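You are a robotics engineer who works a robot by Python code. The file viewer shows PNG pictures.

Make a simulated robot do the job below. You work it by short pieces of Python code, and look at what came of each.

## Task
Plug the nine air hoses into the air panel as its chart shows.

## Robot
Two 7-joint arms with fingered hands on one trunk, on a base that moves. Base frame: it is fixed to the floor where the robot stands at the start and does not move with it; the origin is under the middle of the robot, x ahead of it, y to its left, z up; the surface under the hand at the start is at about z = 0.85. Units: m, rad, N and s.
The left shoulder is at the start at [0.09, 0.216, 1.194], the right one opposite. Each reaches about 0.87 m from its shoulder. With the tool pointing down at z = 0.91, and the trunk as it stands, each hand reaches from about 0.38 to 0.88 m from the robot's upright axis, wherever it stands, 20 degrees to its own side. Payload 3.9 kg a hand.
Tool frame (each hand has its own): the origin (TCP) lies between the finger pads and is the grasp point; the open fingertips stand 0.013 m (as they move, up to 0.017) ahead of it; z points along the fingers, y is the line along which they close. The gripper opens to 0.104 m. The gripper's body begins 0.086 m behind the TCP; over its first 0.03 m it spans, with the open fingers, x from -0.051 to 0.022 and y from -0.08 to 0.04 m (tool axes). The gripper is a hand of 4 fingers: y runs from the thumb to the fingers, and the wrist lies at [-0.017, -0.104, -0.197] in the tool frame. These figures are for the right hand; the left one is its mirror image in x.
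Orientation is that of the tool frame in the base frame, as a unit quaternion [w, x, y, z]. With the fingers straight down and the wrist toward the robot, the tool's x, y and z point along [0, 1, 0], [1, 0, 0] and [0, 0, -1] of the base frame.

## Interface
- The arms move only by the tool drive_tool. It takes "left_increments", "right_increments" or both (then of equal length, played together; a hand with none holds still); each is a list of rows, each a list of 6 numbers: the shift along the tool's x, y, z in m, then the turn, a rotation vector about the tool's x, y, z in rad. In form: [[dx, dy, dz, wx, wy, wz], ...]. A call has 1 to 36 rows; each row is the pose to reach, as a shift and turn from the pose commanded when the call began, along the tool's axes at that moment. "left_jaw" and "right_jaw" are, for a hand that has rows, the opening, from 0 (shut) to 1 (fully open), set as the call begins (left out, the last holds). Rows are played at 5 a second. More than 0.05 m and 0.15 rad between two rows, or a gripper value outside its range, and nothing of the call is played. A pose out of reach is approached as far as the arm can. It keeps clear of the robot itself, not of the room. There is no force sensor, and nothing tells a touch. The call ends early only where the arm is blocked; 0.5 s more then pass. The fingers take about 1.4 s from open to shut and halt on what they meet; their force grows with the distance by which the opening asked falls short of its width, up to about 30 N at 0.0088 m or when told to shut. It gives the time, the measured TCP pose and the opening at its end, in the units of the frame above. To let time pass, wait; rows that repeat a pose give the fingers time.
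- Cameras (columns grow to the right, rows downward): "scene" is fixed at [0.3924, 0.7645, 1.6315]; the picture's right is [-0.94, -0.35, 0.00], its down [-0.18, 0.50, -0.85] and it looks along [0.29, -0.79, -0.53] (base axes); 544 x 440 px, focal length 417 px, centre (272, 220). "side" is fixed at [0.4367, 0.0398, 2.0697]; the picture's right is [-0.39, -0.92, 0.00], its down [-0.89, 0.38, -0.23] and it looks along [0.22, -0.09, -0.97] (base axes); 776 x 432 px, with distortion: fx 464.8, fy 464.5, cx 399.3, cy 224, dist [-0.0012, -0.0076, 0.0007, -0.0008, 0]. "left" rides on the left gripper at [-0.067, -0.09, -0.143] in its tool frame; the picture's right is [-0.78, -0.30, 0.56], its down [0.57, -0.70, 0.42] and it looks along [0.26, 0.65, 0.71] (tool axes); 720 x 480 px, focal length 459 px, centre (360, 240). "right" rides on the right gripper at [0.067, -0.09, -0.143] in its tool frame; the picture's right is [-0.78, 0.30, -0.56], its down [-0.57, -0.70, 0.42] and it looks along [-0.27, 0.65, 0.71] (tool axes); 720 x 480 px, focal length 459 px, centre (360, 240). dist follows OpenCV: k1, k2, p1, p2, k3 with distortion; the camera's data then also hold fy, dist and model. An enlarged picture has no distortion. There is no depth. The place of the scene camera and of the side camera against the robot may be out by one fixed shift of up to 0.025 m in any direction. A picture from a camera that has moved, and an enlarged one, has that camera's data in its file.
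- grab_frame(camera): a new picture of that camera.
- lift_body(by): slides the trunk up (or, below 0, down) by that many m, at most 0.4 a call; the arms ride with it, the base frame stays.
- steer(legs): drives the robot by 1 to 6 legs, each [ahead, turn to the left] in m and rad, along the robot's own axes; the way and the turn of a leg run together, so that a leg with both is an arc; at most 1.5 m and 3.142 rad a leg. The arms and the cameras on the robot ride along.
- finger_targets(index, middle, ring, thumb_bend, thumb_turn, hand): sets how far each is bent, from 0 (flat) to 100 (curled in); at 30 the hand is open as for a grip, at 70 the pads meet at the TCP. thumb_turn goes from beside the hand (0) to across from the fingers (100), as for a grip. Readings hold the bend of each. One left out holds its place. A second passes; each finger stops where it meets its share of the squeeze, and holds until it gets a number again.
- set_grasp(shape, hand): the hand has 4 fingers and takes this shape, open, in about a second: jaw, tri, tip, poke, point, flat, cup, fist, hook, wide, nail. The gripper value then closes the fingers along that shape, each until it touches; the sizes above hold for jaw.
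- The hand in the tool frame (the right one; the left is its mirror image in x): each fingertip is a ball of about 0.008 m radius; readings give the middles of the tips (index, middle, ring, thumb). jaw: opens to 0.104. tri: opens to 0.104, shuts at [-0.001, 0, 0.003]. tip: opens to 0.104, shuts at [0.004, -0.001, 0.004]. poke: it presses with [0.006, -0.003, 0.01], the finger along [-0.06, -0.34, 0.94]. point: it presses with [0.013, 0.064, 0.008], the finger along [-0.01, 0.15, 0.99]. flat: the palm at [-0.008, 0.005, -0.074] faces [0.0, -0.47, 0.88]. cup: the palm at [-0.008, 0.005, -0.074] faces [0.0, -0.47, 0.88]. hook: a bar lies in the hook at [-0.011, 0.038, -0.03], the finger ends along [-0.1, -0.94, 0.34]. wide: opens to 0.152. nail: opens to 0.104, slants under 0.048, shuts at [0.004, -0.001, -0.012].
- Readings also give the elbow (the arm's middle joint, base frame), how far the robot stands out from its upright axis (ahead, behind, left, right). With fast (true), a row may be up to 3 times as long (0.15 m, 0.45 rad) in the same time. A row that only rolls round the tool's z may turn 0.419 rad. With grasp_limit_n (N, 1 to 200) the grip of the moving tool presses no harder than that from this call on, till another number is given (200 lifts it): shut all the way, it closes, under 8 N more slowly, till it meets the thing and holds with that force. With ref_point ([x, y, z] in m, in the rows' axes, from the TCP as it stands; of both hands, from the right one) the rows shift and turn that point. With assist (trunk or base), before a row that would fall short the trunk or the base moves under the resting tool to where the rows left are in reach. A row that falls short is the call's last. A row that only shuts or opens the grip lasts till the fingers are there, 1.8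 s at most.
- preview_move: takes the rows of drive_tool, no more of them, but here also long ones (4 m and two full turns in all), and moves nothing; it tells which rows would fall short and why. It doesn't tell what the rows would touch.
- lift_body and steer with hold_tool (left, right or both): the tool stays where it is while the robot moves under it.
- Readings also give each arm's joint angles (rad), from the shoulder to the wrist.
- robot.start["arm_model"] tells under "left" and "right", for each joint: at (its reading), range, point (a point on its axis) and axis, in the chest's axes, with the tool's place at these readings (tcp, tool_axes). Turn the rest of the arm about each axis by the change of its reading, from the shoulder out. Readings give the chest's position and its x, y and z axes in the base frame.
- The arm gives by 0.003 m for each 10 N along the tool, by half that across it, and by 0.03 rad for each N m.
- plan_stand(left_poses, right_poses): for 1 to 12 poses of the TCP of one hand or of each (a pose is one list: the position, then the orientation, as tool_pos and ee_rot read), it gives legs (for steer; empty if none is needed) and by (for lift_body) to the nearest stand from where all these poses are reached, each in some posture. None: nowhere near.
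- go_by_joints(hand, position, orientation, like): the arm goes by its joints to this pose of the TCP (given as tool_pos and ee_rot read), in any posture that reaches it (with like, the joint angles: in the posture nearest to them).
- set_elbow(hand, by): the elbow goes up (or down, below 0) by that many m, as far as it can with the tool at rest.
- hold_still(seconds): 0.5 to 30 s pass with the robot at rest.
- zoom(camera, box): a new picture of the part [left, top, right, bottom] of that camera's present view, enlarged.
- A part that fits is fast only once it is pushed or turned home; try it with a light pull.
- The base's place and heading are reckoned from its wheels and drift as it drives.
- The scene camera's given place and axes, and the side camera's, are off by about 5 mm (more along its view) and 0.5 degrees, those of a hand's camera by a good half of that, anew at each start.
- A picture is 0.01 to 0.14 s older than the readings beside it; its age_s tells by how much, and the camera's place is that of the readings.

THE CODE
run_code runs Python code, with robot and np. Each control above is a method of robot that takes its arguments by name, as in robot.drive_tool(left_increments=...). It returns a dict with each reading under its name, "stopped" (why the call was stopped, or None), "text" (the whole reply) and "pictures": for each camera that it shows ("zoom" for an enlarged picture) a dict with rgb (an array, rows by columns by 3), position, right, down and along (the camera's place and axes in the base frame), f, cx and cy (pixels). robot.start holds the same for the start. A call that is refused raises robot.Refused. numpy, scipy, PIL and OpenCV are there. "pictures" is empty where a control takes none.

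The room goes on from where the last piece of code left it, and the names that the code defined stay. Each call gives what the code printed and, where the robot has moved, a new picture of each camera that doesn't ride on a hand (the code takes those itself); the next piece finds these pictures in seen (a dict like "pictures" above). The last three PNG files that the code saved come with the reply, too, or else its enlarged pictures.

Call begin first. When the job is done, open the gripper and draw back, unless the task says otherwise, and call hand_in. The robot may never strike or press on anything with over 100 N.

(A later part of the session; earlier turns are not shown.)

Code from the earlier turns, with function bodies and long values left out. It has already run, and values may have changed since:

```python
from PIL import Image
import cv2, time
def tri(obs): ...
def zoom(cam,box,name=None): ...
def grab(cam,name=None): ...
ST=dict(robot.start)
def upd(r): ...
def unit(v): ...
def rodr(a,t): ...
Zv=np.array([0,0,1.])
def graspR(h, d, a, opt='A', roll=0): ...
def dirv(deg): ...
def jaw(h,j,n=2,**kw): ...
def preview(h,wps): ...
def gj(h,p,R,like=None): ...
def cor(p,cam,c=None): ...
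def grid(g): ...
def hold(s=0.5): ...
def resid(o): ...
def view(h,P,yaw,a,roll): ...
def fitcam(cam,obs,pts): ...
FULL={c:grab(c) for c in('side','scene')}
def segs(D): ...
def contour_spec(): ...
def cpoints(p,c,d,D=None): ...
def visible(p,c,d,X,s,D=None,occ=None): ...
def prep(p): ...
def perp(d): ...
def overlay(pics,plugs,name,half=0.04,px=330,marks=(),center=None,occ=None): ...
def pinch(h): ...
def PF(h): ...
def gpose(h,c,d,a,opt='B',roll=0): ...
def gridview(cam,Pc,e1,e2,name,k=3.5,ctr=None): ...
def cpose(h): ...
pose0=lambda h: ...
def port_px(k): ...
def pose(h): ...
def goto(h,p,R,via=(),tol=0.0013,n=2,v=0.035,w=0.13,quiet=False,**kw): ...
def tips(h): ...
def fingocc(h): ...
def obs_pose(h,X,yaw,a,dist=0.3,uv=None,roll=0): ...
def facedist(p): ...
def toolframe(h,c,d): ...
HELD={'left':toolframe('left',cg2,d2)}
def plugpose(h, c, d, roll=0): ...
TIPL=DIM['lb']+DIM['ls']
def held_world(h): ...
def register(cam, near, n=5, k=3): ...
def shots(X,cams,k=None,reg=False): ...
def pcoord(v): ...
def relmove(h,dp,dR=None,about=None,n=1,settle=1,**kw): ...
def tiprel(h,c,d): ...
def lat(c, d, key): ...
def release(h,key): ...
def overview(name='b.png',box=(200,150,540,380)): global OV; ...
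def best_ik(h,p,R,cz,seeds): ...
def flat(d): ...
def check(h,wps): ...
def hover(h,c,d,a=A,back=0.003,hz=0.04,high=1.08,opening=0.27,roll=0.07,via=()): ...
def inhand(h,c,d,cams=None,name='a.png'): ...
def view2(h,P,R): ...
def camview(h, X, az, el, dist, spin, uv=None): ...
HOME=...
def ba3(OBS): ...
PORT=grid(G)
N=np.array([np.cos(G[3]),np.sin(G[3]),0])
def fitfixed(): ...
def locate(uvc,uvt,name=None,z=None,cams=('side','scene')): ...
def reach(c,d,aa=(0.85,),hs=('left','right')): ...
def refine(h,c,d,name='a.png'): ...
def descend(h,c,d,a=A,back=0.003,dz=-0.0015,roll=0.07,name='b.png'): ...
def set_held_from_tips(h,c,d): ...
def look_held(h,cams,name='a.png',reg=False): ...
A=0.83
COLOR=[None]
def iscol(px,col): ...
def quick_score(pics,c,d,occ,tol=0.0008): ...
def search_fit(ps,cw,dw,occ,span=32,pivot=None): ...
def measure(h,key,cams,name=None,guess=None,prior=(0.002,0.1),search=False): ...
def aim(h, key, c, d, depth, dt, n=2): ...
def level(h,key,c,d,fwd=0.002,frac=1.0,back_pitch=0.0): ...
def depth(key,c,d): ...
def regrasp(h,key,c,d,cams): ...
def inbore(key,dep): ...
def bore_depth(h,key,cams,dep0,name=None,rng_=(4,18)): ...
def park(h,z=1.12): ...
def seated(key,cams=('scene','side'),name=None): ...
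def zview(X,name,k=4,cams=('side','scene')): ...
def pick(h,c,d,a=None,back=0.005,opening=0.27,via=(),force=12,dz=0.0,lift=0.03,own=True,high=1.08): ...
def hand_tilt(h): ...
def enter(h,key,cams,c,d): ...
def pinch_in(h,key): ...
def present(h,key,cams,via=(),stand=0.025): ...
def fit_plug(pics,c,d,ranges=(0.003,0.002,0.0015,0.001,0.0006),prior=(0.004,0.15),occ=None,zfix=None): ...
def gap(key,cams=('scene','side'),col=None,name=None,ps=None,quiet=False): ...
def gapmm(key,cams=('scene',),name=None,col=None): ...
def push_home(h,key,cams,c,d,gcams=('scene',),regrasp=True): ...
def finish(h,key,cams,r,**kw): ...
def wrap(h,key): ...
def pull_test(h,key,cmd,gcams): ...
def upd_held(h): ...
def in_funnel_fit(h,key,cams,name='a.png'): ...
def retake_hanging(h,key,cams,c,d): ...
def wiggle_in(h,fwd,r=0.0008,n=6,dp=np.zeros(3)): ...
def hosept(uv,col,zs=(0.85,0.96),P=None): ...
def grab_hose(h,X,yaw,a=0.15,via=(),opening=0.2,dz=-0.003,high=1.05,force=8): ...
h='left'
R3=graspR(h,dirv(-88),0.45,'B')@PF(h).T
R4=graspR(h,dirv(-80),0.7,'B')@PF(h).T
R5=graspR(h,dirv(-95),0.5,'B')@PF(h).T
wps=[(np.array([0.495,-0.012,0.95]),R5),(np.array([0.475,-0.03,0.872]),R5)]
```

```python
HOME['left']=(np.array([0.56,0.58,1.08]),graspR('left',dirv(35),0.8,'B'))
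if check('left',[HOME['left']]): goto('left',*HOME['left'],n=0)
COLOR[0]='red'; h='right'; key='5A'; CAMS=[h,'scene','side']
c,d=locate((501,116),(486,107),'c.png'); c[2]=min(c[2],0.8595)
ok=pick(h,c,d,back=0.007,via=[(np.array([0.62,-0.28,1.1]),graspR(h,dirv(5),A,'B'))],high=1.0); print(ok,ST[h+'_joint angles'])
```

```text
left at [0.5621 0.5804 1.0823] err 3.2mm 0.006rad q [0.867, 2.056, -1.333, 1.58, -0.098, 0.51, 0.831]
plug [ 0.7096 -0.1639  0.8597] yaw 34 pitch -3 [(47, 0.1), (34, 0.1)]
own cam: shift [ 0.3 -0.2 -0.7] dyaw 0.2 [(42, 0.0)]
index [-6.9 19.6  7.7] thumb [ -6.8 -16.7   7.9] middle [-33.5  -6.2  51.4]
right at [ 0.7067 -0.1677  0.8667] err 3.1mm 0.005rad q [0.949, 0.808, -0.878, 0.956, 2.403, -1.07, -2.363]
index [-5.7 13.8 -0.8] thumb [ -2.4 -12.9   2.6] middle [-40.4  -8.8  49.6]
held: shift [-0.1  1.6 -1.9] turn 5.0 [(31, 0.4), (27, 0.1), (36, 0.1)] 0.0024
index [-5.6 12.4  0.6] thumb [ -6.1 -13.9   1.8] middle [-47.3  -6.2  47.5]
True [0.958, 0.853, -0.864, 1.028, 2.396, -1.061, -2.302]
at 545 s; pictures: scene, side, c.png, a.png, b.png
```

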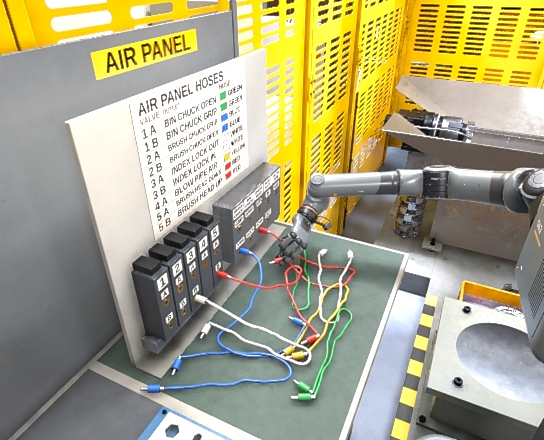

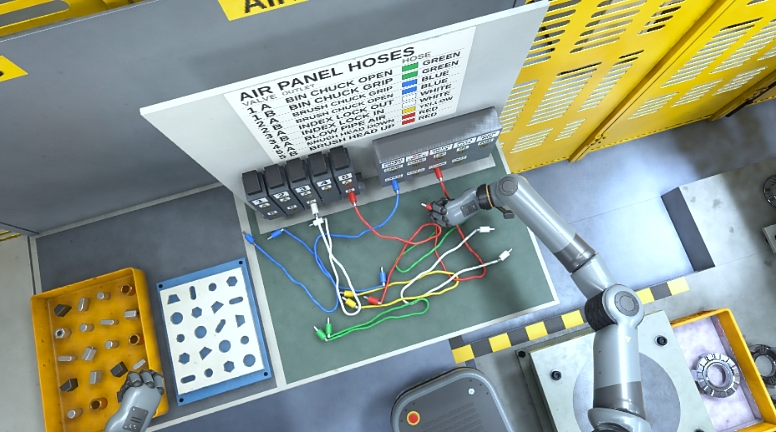

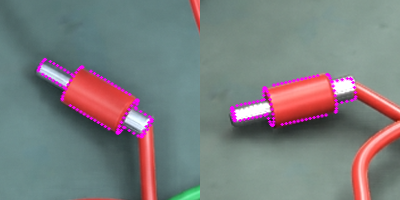

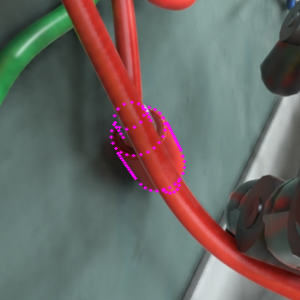

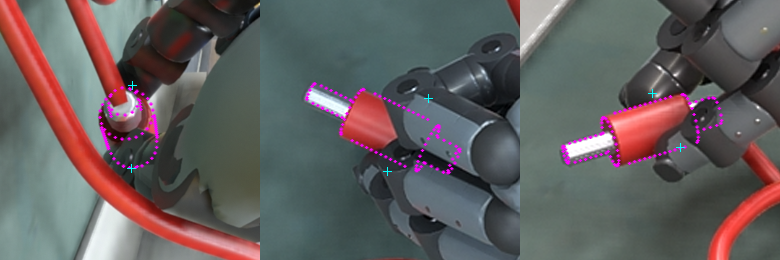

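```python
upd_held(h)
r=present(h,key,CAMS,via=[plugpose(h,np.array([0.69,-0.15,0.98]),dirv(30)),plugpose(h,np.array([0.69,-0.05,1.03]),dirv(10))]); print(ST[h+'_joint angles']); overview('b.png')
```

```text
held: shift [-0.   1.6 -1.9] turn 5.3 [(28, 0.4), (37, 0.1), (22, 0.1)] 0.0024
index [-5.6 12.5  0.6] thumb [ -6.2 -13.8   1.9] middle [-47.4  -6.   47.5]
5A tip [-25.    0.7   3.4] ang [2.6 4.3] dev [-0.9 -0.4  1.9] [(31, 0.1), (28, 0.1), (17, 0.1)] w 0.0022 S
index [-4.9 11.5 -2.5] thumb [ -5.7 -13.8   1.8] middle [-42.2  -3.6  50.9]
[0.843, 0.328, -0.682, 1.487, 0.267, -0.744, -0.386]
at 550 s; pictures: scene, side, a.png, b.png
```

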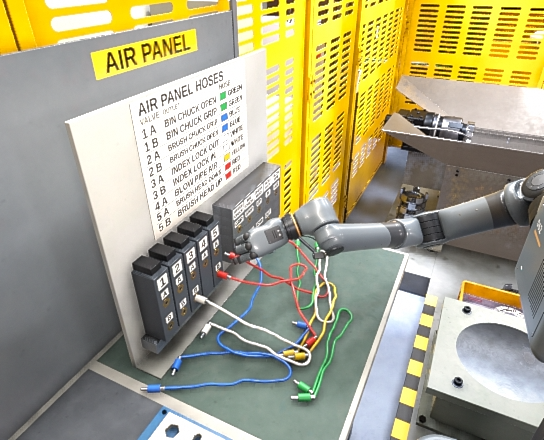

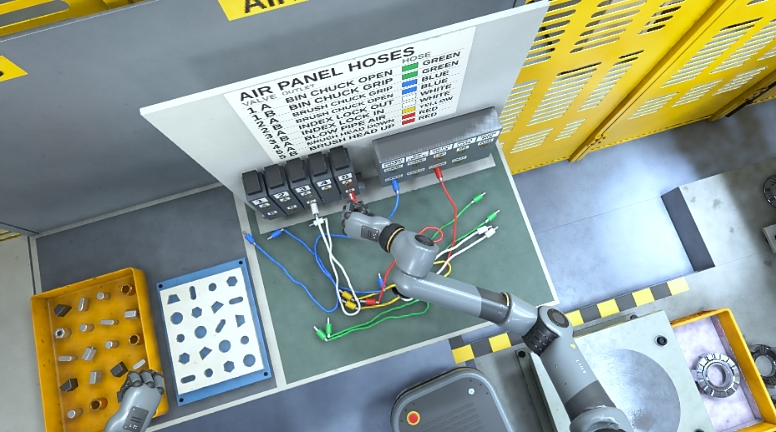

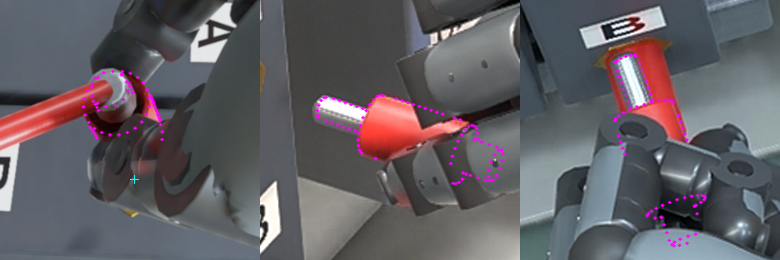

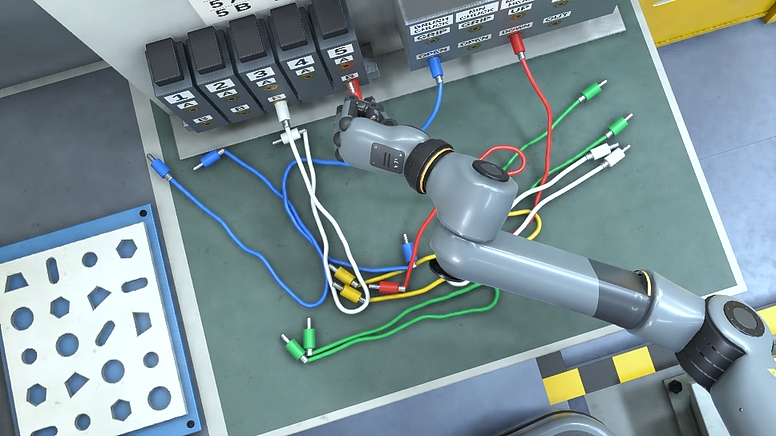

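```python
def tipheight(h,c,d):
    up=unit(Zv-d*d[2]); return (tips(h)[[0,3]].mean(0)-c)@up
def enter(h,key,cams,c,d):
    for it,dep in enumerate([-0.009,-0.002,-0.002,-0.002]):
        pitch=np.arcsin(d[2]); allow=hand_tilt(h)-0.68; res=max(0,pitch-max(0,allow))
        dt=unit(N+Zv*np.tan(res))
        if it>0 and np.arccos(min(1,d@dt))<0.06: dt=d
        aim(h,key,c,d,dep,dt); c,d=measure(h,key,cams,'a.png'); e=pcoord(c+d*TIPL-PORT[key])
        if it>0 and np.linalg.norm(e[1:])<0.0015 and e[0]>-0.004: break
    else:
        print('not lined up'); return None
    if np.arccos(min(1,d@N))>0.1:
        aim(h,key,c,d,0.0025,d); c,d=in_funnel_fit(h,key,cams)
        for it in range(4):
            ang=np.arccos(min(1,d@N))
            if ang<0.08: break
            if tipheight(h,c,d)>0.0045: print('slipping'); return None
            off=c-PORT[key]; off-=N*(off@N); level(h,key,c,d,0.001,min(1,0.0035/np.linalg.norm(off)),0.0)
            c,d=in_funnel_fit(h,key,cams)
            if depth(key,c,d)<-0.001: print('out of the lead-in'); return None
        else: print('not level'); return None
    for it in range(3):
        HELD[h]=toolframe(h,c,d); e=(c+d*TIPL*0.5)-PORT[key]; e-=N*(e@N); dep=depth(key,c,d)
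        wiggle_in(h,0.007-dep if it==0 else 0.002,dp=-e*0.8,n=6)
        c,d=measure(h,key,cams,'a.png'); g=gapmm(key,GC); print('  gap %.1f'%g,'tips %.1f'%(tipheight(h,c,d)*1000),ST['chest position'][0])
        if depth(key,c,d)>0.005 and (np.isnan(g) or g<9.7): return c,d
        if tipheight(h,c,d)>0.0045 or np.linalg.norm(pcoord(c+d*TIPL-PORT[key])[1:])>0.003: break
    print('does not go in'); return None
GC=('scene',)
r=enter(h,key,CAMS,*r)
if r: ok=finish(h,key,CAMS,r)
```

```text
5A tip [-8.2  1.4  0.7] ang [2.4 0.6] dev [ 1.  -0.  -0.5] [(33, 0.4), (20, 0.3), (14, 0.4)] w 0.0015 
5A tip [-2.5 -0.4 -1.6] ang [1.4 0.1] dev [-0.3 -0.6 -0.2] [(30, 0.1), (19, 0.1), (9, 0.1)] w 0.0015 
5A tip [-1.6 -0.6  0. ] ang [ 1.6 -0.1] dev [ 0.3  1.  -0.6] [(31, 0.1), (19, 0.0), (8, 0.1)] w 0.0015 
5A tip [ 5.6  0.1 -0.5] ang [ 0.8 -1.9] dev [-0.2 -1.3 -0.7] [(27, 0.1), (22, 0.0), (7, 0.1)] w 0.0015 
  gap 8.2 tips 1.3 -0.0
let go: gap 9.0 (fit 8.9)
index [-5.5 21.2 -0.7] thumb [ -7.1 -20.3  -2.7] middle [-35.3  -8.   41.1]
cmd 17 pinch 11.6 gap 4.4 ch -0.0015 | cmd 19 pinch 14.4 gap -0.6 ch -0.0015 | cmd 21 pinch 16.5 gap -1.6 ch -0.0026
under pull: gap -1.4 pinch -20.5 0.0004 0.0092
home True
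right at [ 0.5012 -0.4511  1.147 ] err 3.4mm 0.005rad q [0.033, 0.962, 0.674, 2.234, 1.309, -1.473, -0.99]
5A final gap [-1.4, -1.0]
at 573 s; pictures: scene, side, b.png, a.png, c.png
```

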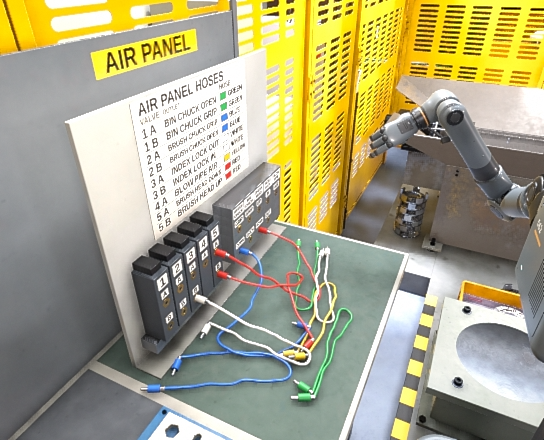

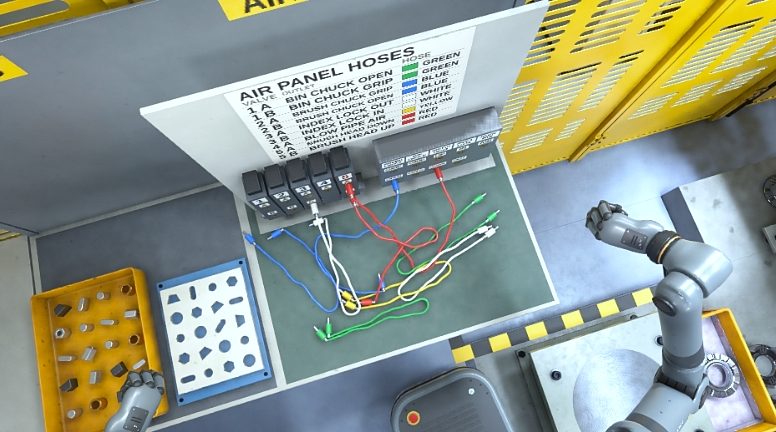

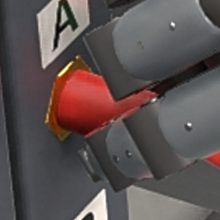

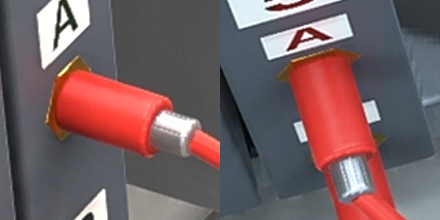

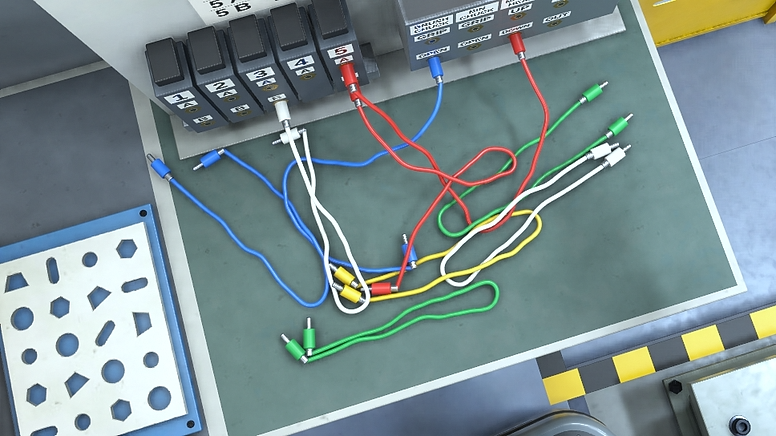

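```python
print(ST['right_elbow']); upd(robot.set_elbow(hand='right',by=0.25)); print(ST['right_elbow'],ST['right_joint angles'])
zview(np.array([0.60,-0.07,0.86]),'a.png',6); zview(np.array([0.62,-0.24,0.86]),'b.png',6,cams=('side',))
```

```text
[0.1012, -0.4695, 1.0325]
[-0.0151, -0.5029, 1.2421] [-1.136, 1.517, 1.321, 2.187, 1.782, -0.712, -0.981]
at 575 s; pictures: scene, side, a.png, b.png
```

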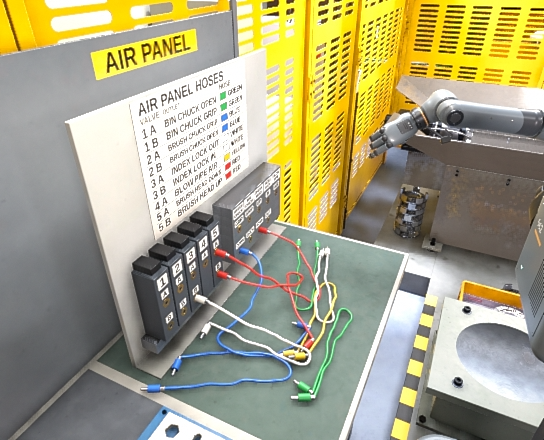

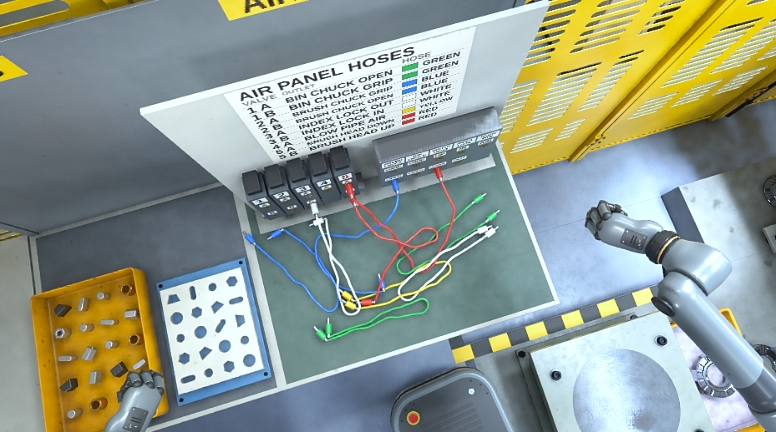

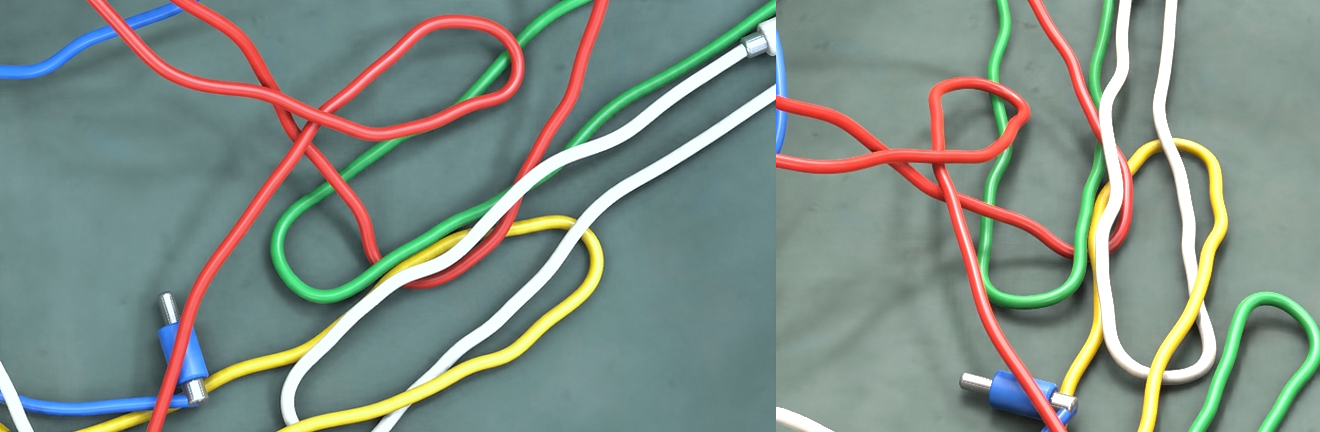

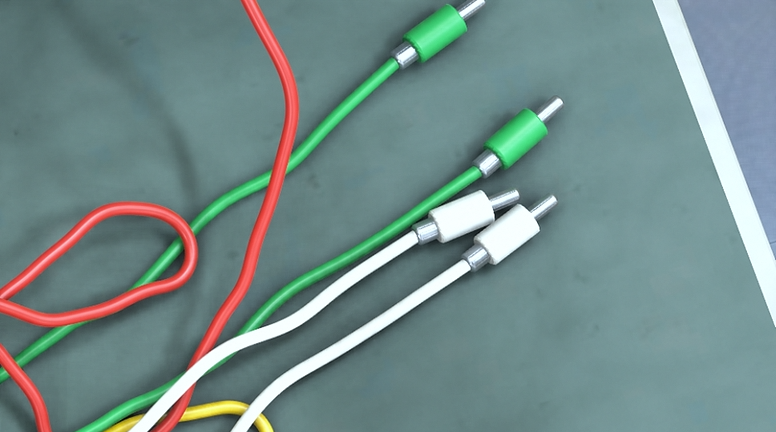

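```python
zview(np.array([0.60,-0.07,0.86]),'a.png',6,cams=('side',))
for uv in[(277,250),(290,283),(325,297),(360,283),(300,207)]: print(uv,hosept(uv,'green',(0.845,0.88)))
HOME['right']=(np.array([0.55,-0.45,1.15]),graspR('right',dirv(-25),0.8,'B'))
gj('right',*HOME['right'],[1.3,1.9,-1.2,2.0,1.9,-0.7,-1.1]); print(ST['right_elbow'])
Image.new('RGB',(8,8)).save('a.png')
```

```text
(277, 250) [(array([ 0.6068, -0.0192,  0.8555]), 9.5)]
(290, 283) [(array([ 0.5906, -0.0185,  0.8595]), 10.0)]
(325, 297) [(array([ 0.578 , -0.0299,  0.8665]), 27.0)]
(360, 283) [(array([ 0.578 , -0.0467,  0.8625]), 35.5)]
(300, 207) [(array([ 0.6187, -0.0354,  0.868 ]), 24.5)]
right gj None [0.5497, -0.4496, 1.1492] [1.251, 2.169, -1.155, 2.072, 2.211, -0.59, -1.299]
[0.0378, -0.4834, 1.307]
at 580 s; pictures: scene, side, a.png
```

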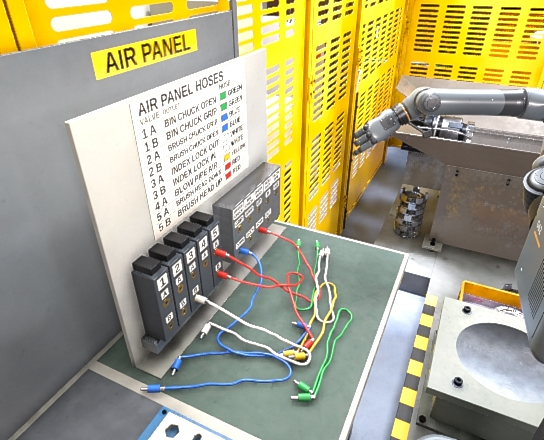

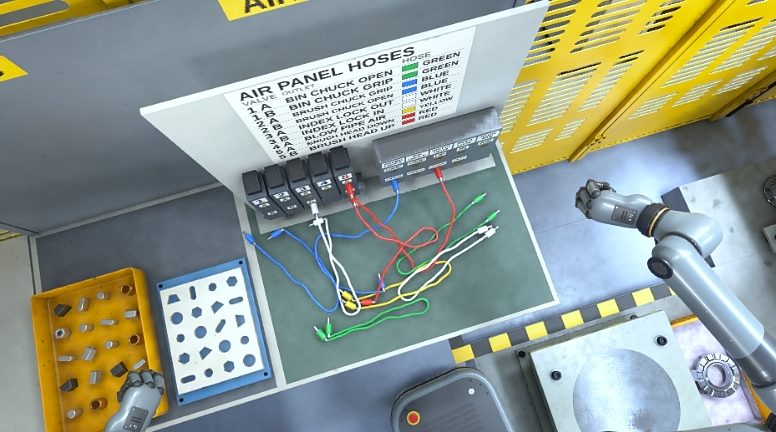

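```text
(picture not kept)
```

```python
h='right'
ok=grab_hose(h,[0.5885,-0.020,0.8605],32,a=0.3,opening=0.15,dz=0.0,via=[(np.array([0.58,-0.2,1.12]),graspR(h,dirv(10),0.5,'B'))],high=1.0)
if ok:
    relmove(h,np.array([-0.01,0.015,0.04]),n=5)
    grab(h,'b.png'); print(ST['right_joint angles'])
```

```text
0.0 [[0.007, 0.0054, 0.0043], [-0.011, -0.0028, -0.0508], [-0.0302, -0.0064, -0.059], [-0.0009, -0.0075, 0.004]]
[1.295, 0.897, -1.33, 1.641, 2.101, -0.778, -1.251]
at 592 s; pictures: scene, side, a.png, b.png
```

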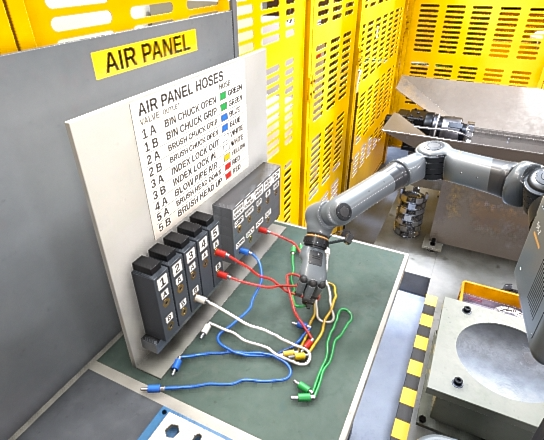

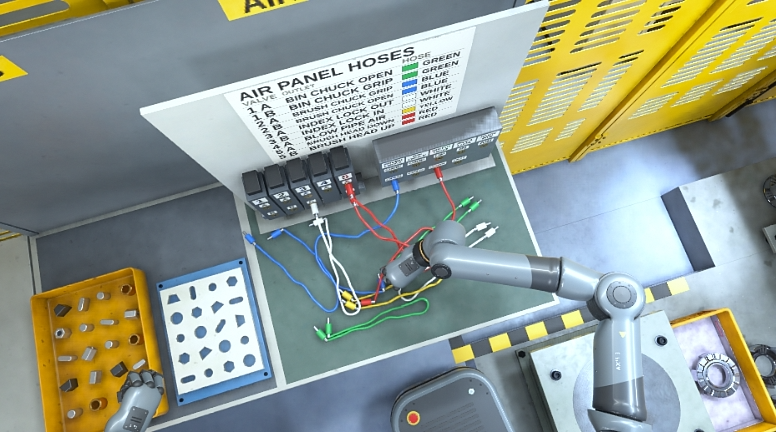

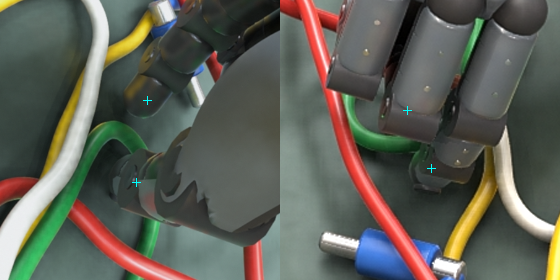

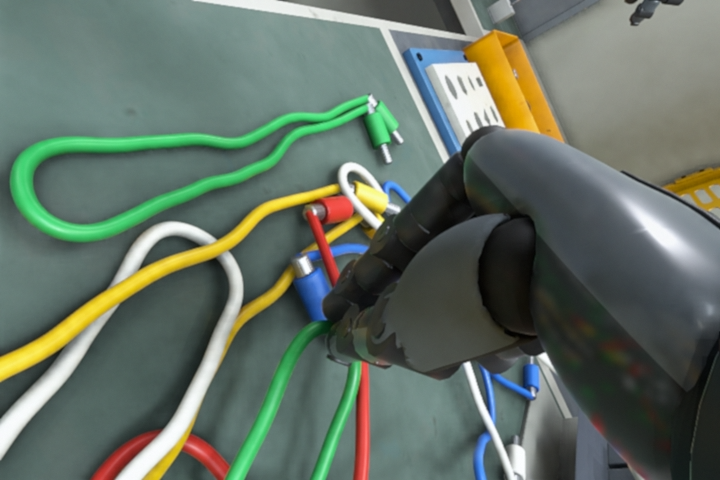

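```python
R=pose(h)[1]
wps=[(np.array([0.56,0.06,0.96]),R),(np.array([0.55,0.12,1.04]),R)]
if check(h,wps): goto(h,*wps[-1],via=wps[:-1],v=0.012,n=0)
grab(h,'b.png'); zoom('scene',[210,220,400,400],'a.png');
```

```text
right at [0.5507 0.1174 1.0387] err 3.0mm 0.002rad q [1.571, 0.757, -1.3, 1.693, 2.026, -0.794, -0.843]
at 596 s; pictures: scene, side, b.png, a.png
```

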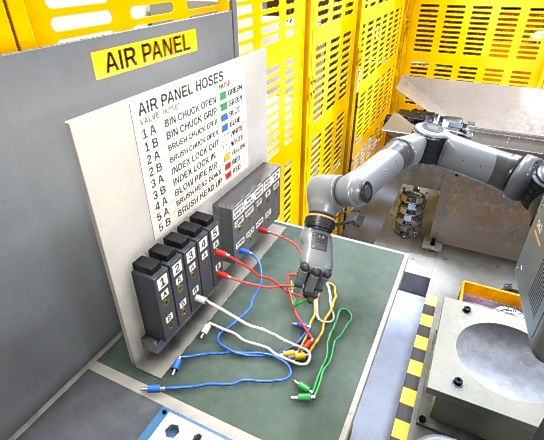

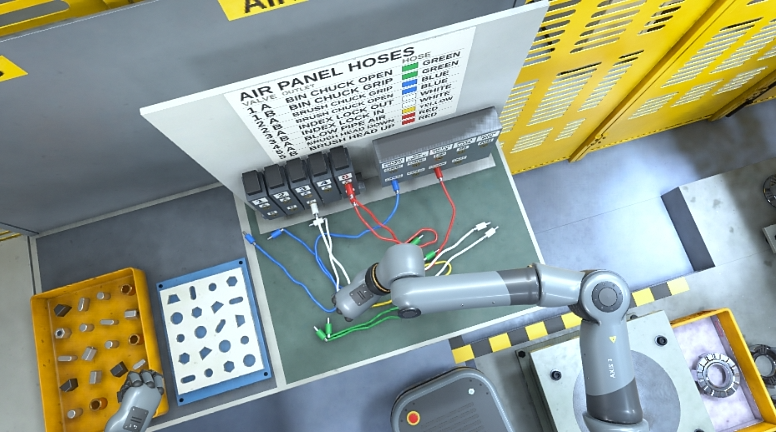

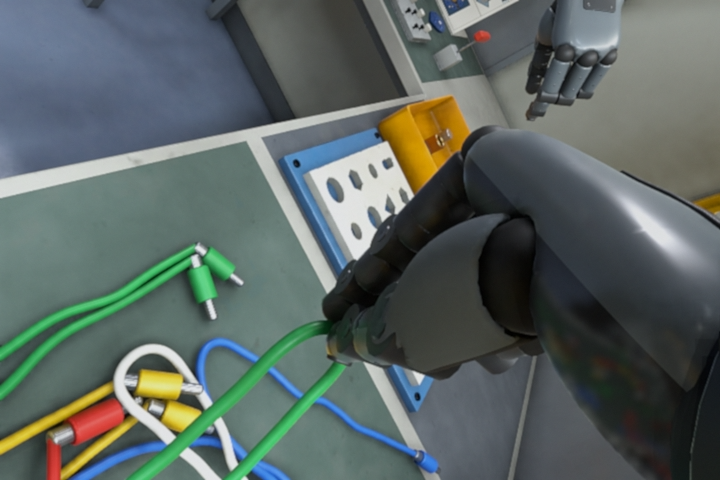

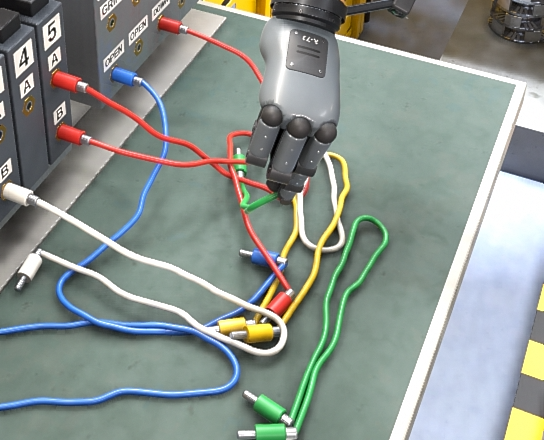

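```python
wps=[(np.array([0.55,0.16,1.12]),R),(np.array([0.55,0.14,1.25]),R)]
if check(h,wps): goto(h,*wps[-1],via=wps[:-1],v=0.012,n=0)
hold(1); zoom('scene',[210,200,400,400],'a.png');
```

```text
right at [0.5487 0.1377 1.2515] err 3.0mm 0.001rad q [1.881, 0.675, -1.101, 1.368, 2.217, -1.152, -0.78]
at 602 s; pictures: scene, side, a.png
```

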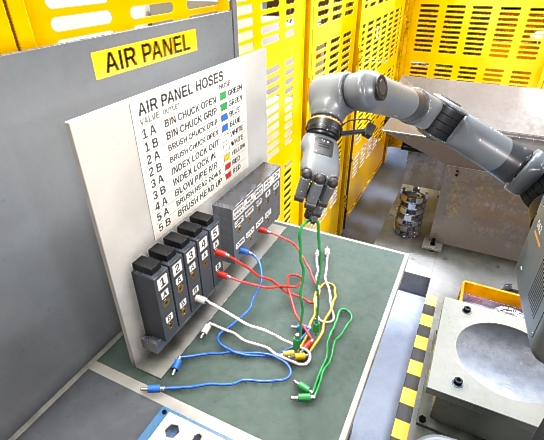

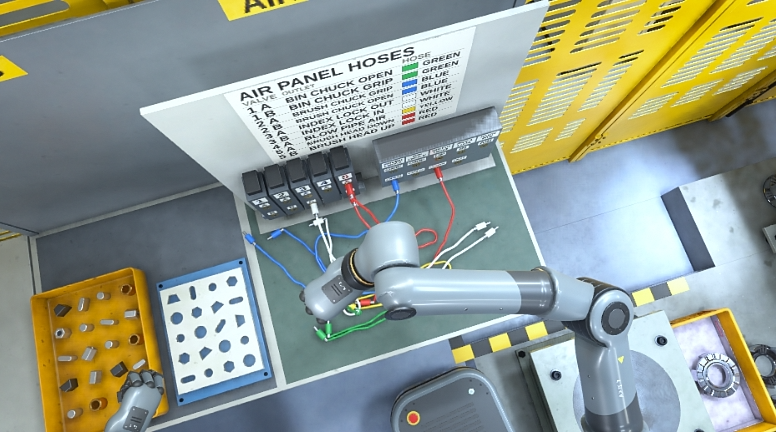

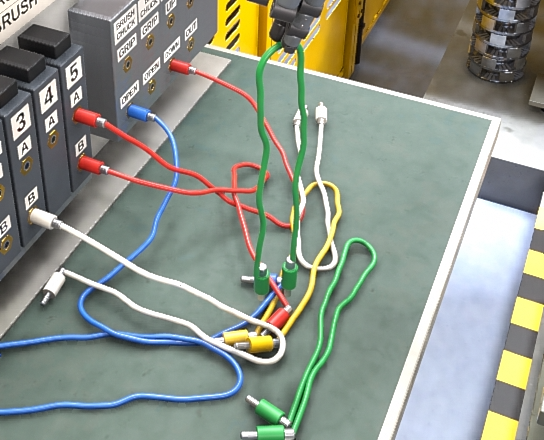

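```python
wps=[(np.array([0.52,-0.12,1.22]),R)]
if check(h,wps): goto(h,*wps[-1],v=0.015,n=0)
hold(2); p=cor(grab('scene'),'scene'); s=cor(grab('side'),'side')
def blobs(P,col,minw,box=None):
    m=iscol(np.asarray(P['rgb']).astype(float),col).astype('uint8'); dt=cv2.distanceTransform(m,cv2.DIST_L2,5)
    n,lab,st,cen=cv2.connectedComponentsWithStats((dt>minw).astype('uint8')); return [tuple(np.round(c+0.5,1)) for c,a in zip(cen[1:],st[1:,4]) if a>3]
zs=cor(zoom('scene',[260,200,420,340],'a.png'),'scene'); zd=cor(zoom('side',[380,240,540,350],'b.png'),'side')
print(blobs(zs,'green',6),blobs(zd,'green',7))
```

```text
right at [ 0.5201 -0.1184  1.2197] err 1.7mm 0.005rad q [1.571, 1.372, -0.953, 1.777, 2.464, -1.318, -1.059]
[(np.float64(288.1), np.float64(227.2)), (np.float64(247.9), np.float64(248.9))] []
at 615 s; pictures: scene, side, a.png, b.png
```

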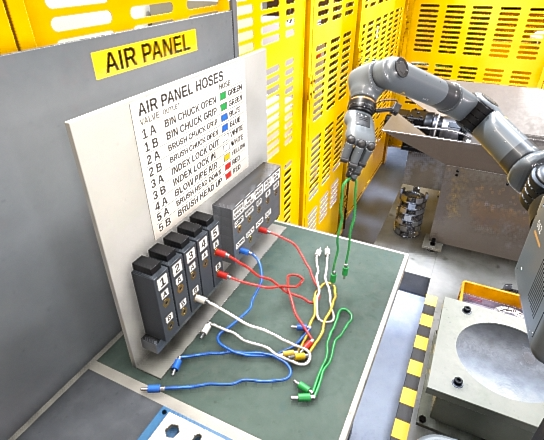

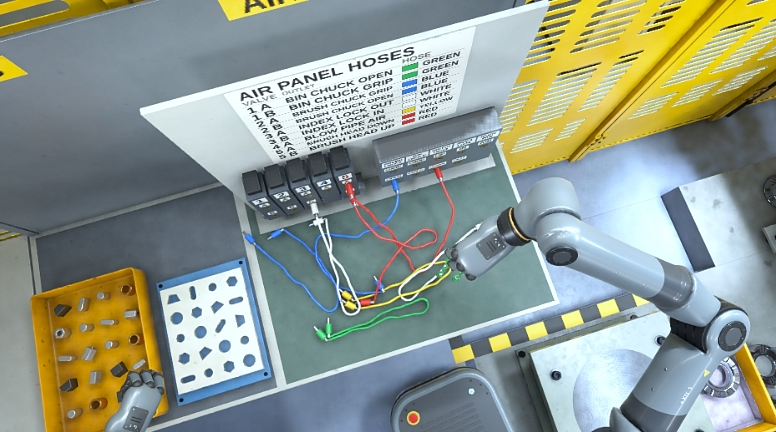

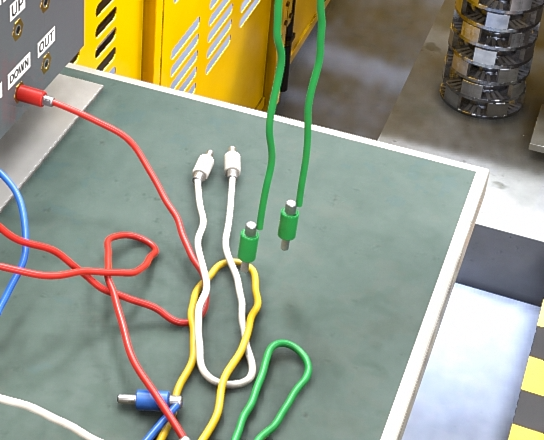

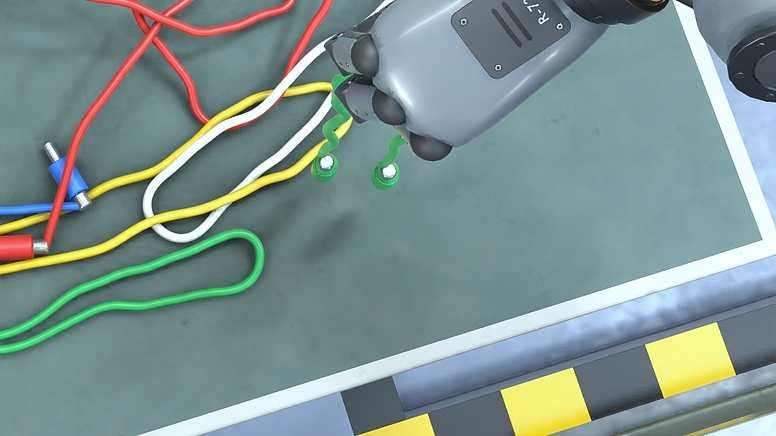

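```python
X1,e1=tri([(zs,248,245),(zd,324,168)]); X2,e2=tri([(zs,289,224),(zd,386,178)]); print(X1,e1,X2,e2)
p0=pose(h)[0]; mid=(X1+X2)/2; drop=min(X1[2],X2[2])-0.028-0.851; p1=p0+np.r_[0.475-mid[0],-0.155-mid[1],-drop+0.005]; print(p0,p1)
L=p1[2]-0.86
wps=[(p1,R),(p1+np.array([-0.015,-0.01,-0.045]),R)]
b=np.array([0.465,-0.17,0.86]); dr=unit([0.2,-1,0])
for an in(20,40,60,75): wps.append((b+(L-0.065)*(np.sin(np.radians(an))*dr+np.cos(np.radians(an))*Zv),R))
print([np.round(w[0],3) for w in wps])
if check(h,wps): goto(h,*wps[-1],via=wps[:-1],v=0.012,n=0)
overview('a.png',(330,170,600,380))
```

```text
[ 0.5271 -0.108   0.9113] [12.3, 12.3] [ 0.5021 -0.1415  0.916 ] [8.8, 8.8]
[ 0.5203 -0.118   1.2192] [ 0.4807 -0.1483  1.1919]
[array([ 0.481, -0.148,  1.192]), array([ 0.466, -0.158,  1.147]), array([ 0.483, -0.26 ,  1.111]), array([ 0.499, -0.338,  1.064]), array([ 0.51 , -0.397,  0.993]), array([ 0.516, -0.423,  0.929])]
right at [ 0.5147 -0.4209  0.9255] err 4.2mm 0.004rad q [0.984, 1.555, -1.171, 1.361, 2.569, -1.41, -2.1]
at 629 s; pictures: scene, side, a.png
```

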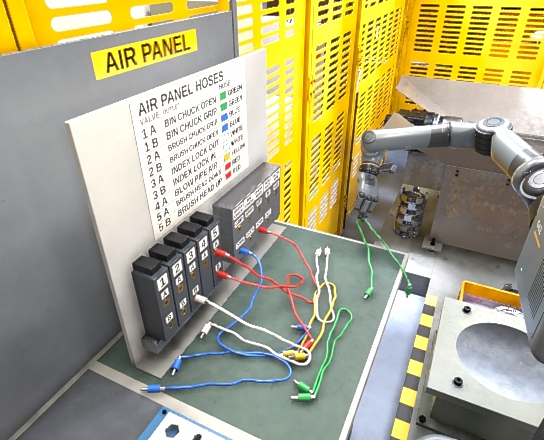

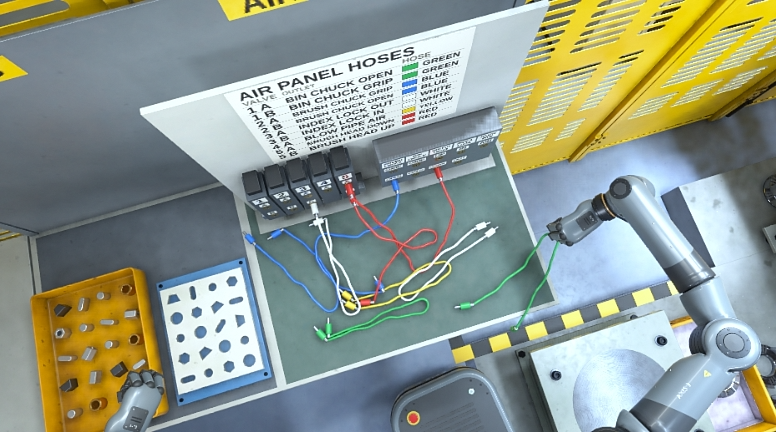

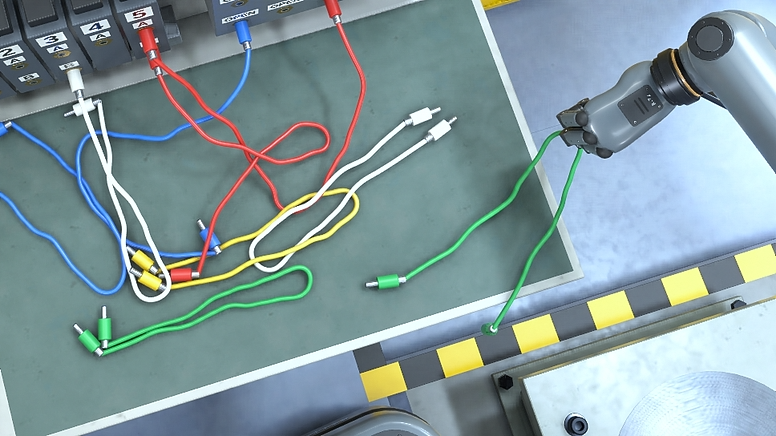

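```python
R6=rodr(Zv,-0.3)@R
wps=[(np.array([0.51,-0.39,1.06]),R),(np.array([0.55,-0.37,1.06]),R6),(np.array([0.55,-0.39,0.95]),R6)]
if check(h,wps): goto(h,*wps[-1],via=wps[:-1],v=0.012,w=0.06,n=0)
overview('a.png',(330,170,600,380))
```

```text
right at [ 0.5501 -0.3902  0.9538] err 3.8mm 0.004rad q [1.038, 1.623, -1.178, 1.525, 2.566, -1.131, -1.782]
at 636 s; pictures: scene, side, a.png
```

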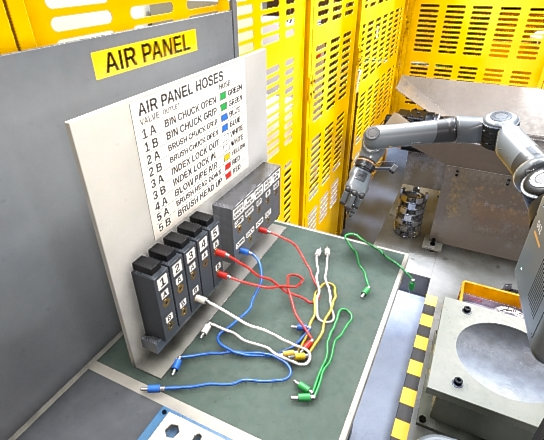

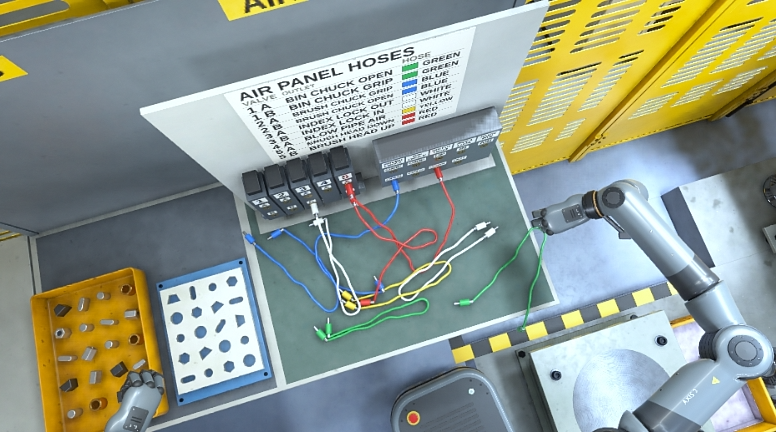

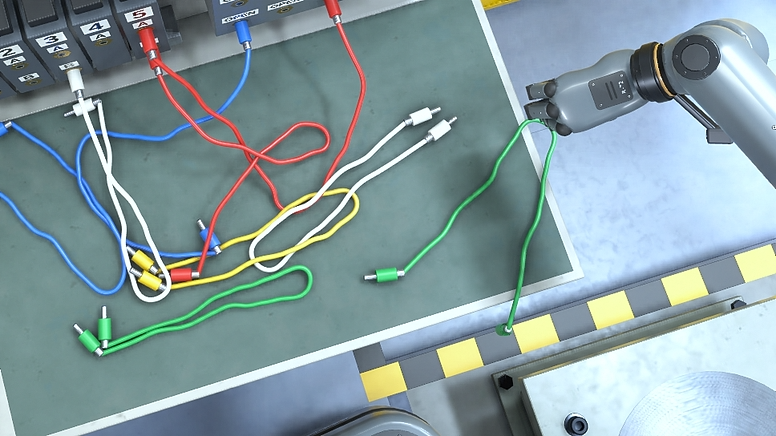

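```python
relmove(h,np.array([0,0,0.12]),n=4)
COLOR[0]='green'; key='BIN_OPEN'; CAMS=[h,'scene','side']
c,d=locate((383,275),(365,277),'c.png'); c[2]=min(c[2],0.8595); reach(c,d,(0.83,))
p,R=gpose(h,c,flat(d),A); via=[(np.array([0.53,-0.2,1.05]),graspR(h,dirv(40),A,'B'))]
print(preview(h,via+[(np.r_[p[:2],0.97],R),(p,R)])[:300])
```

```text
plug [ 0.4497 -0.1432  0.858 ] yaw 75 pitch 2 [(40, 0.0), (65, 0.1)]
   left 0.83 (np.float64(0.07), array([ 1.7, -0.2, -1.9,  1.4,  1. , -1.9,  1.7]))
   right 0.83 (np.float64(0.35), array([ 0.4,  0.9, -0.3,  1.8,  2.1, -1.7, -2.2]))
every row is in reach
right fingertips at the last pose, as now bent (base frame): [[0.447, -0.144, 0.854], [0.453, -0.172, 0.899], [0.463, -0.168, 0.918], [0.458, -0.143, 0.86]]
at 642 s; pictures: scene, side, c.png
```

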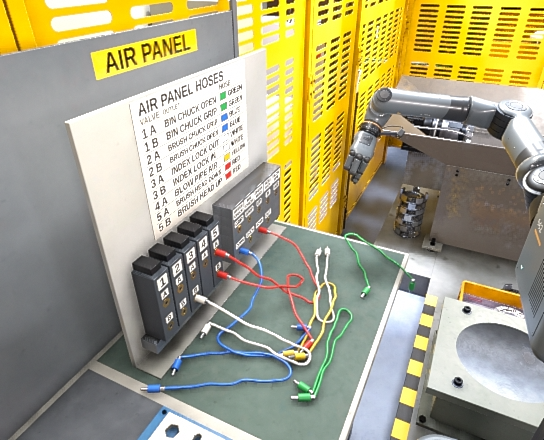

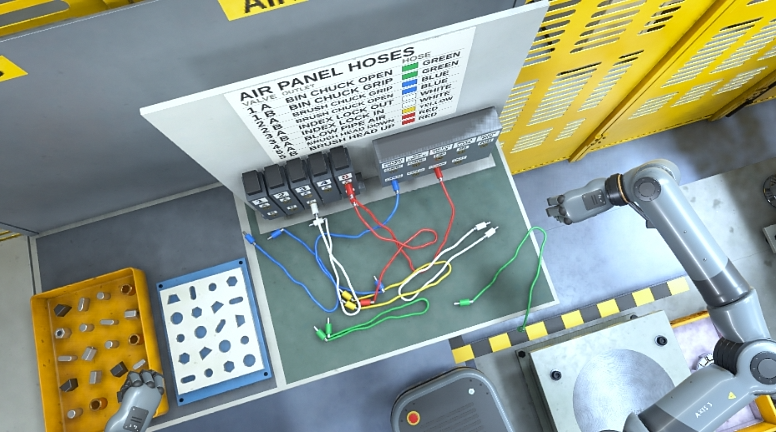

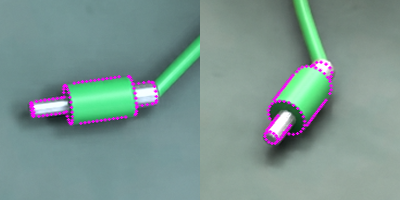

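```python
sc=cor(FULL['scene'],'scene'); sd=cor(FULL['side'],'side')
print(tri([(sd,556,376),(sc,457,381)]),tri([(sd,661,341),(sc,467,309)]))
ok=pick(h,c,d,back=0.007,via=via,high=0.97); print(ok,ST[h+'_joint angles'],ST['right_elbow'])
```

```text
(array([ 0.0776, -0.4295,  0.2714]), [2.9, 2.9]) (array([ 0.0301, -0.8541,  0.2714]), [0.2, 0.2])
own cam: shift [-2.2  0.5  0.8] dyaw -2.2 [(46, 0.0)]
index [-5.1 17.9  5.8] thumb [ -6.2 -17.6   4.3] middle [-32.3 -10.   48.6]
index [-7.5 13.3  0.5] thumb [ -6.2 -12.6   3.9] middle [-38.7  -7.8  48.8]
held: shift [-0.1 -1.1 -0.4] turn 2.1 [(32, 0.6), (19, 0.3), (33, 0.2)] 0.0095
index [-6.  13.4  0.9] thumb [ -5.5 -13.7   2.7] middle [-40.8  -5.3  52.7]
True [0.682, 1.239, -0.841, 1.765, 2.51, -1.388, -2.508] [0.2192, -0.4736, 1.1255]
at 658 s; pictures: scene, side, a.png, b.png
```

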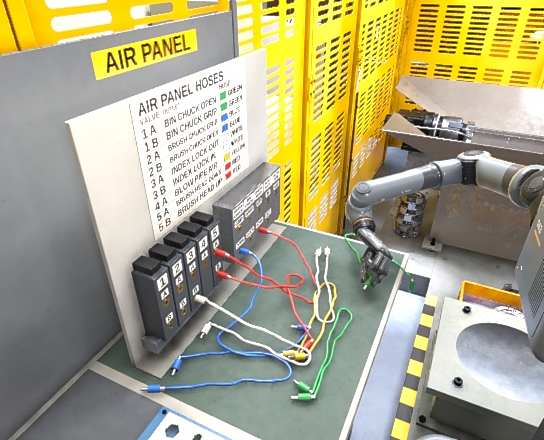

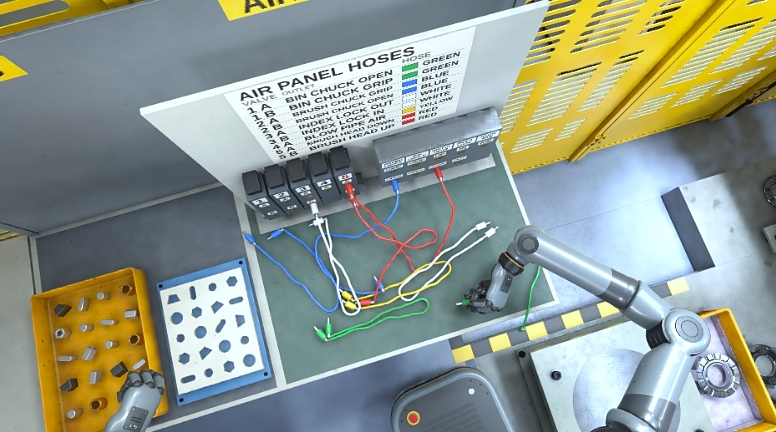

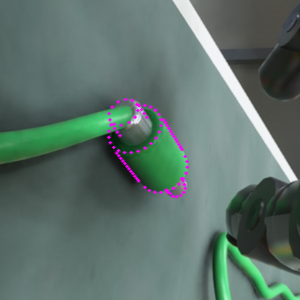

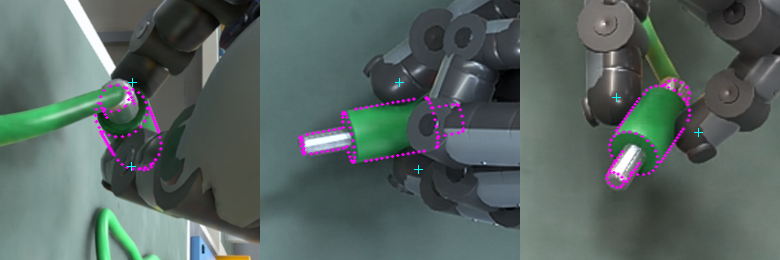

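```python
upd_held(h)
wps=[plugpose(h,np.array([0.52,-0.13,1.03]),dirv(45)),plugpose(h,np.array([0.62,-0.08,1.26]),dirv(15))]
if check(h,wps): goto(h,*wps[-1],via=wps[:-1],v=0.015,w=0.1,n=0)
hold(0.5); zoom('scene',[260,160,440,360],'a.png'); grab(h,'b.png');
```

```text
held: shift [-0.1 -1.1 -0.4] turn 2.1 [(32, 0.6), (31, 0.2), (18, 0.3)] 0.0095
index [-6.  13.4  0.9] thumb [ -5.5 -13.7   2.7] middle [-40.7  -5.2  52.7]
right at [ 0.6149 -0.0823  1.2673] err 1.7mm 0.004rad q [1.466, 1.377, -0.901, 1.962, 1.918, -0.724, -0.82]
at 666 s; pictures: scene, side, a.png, b.png
```

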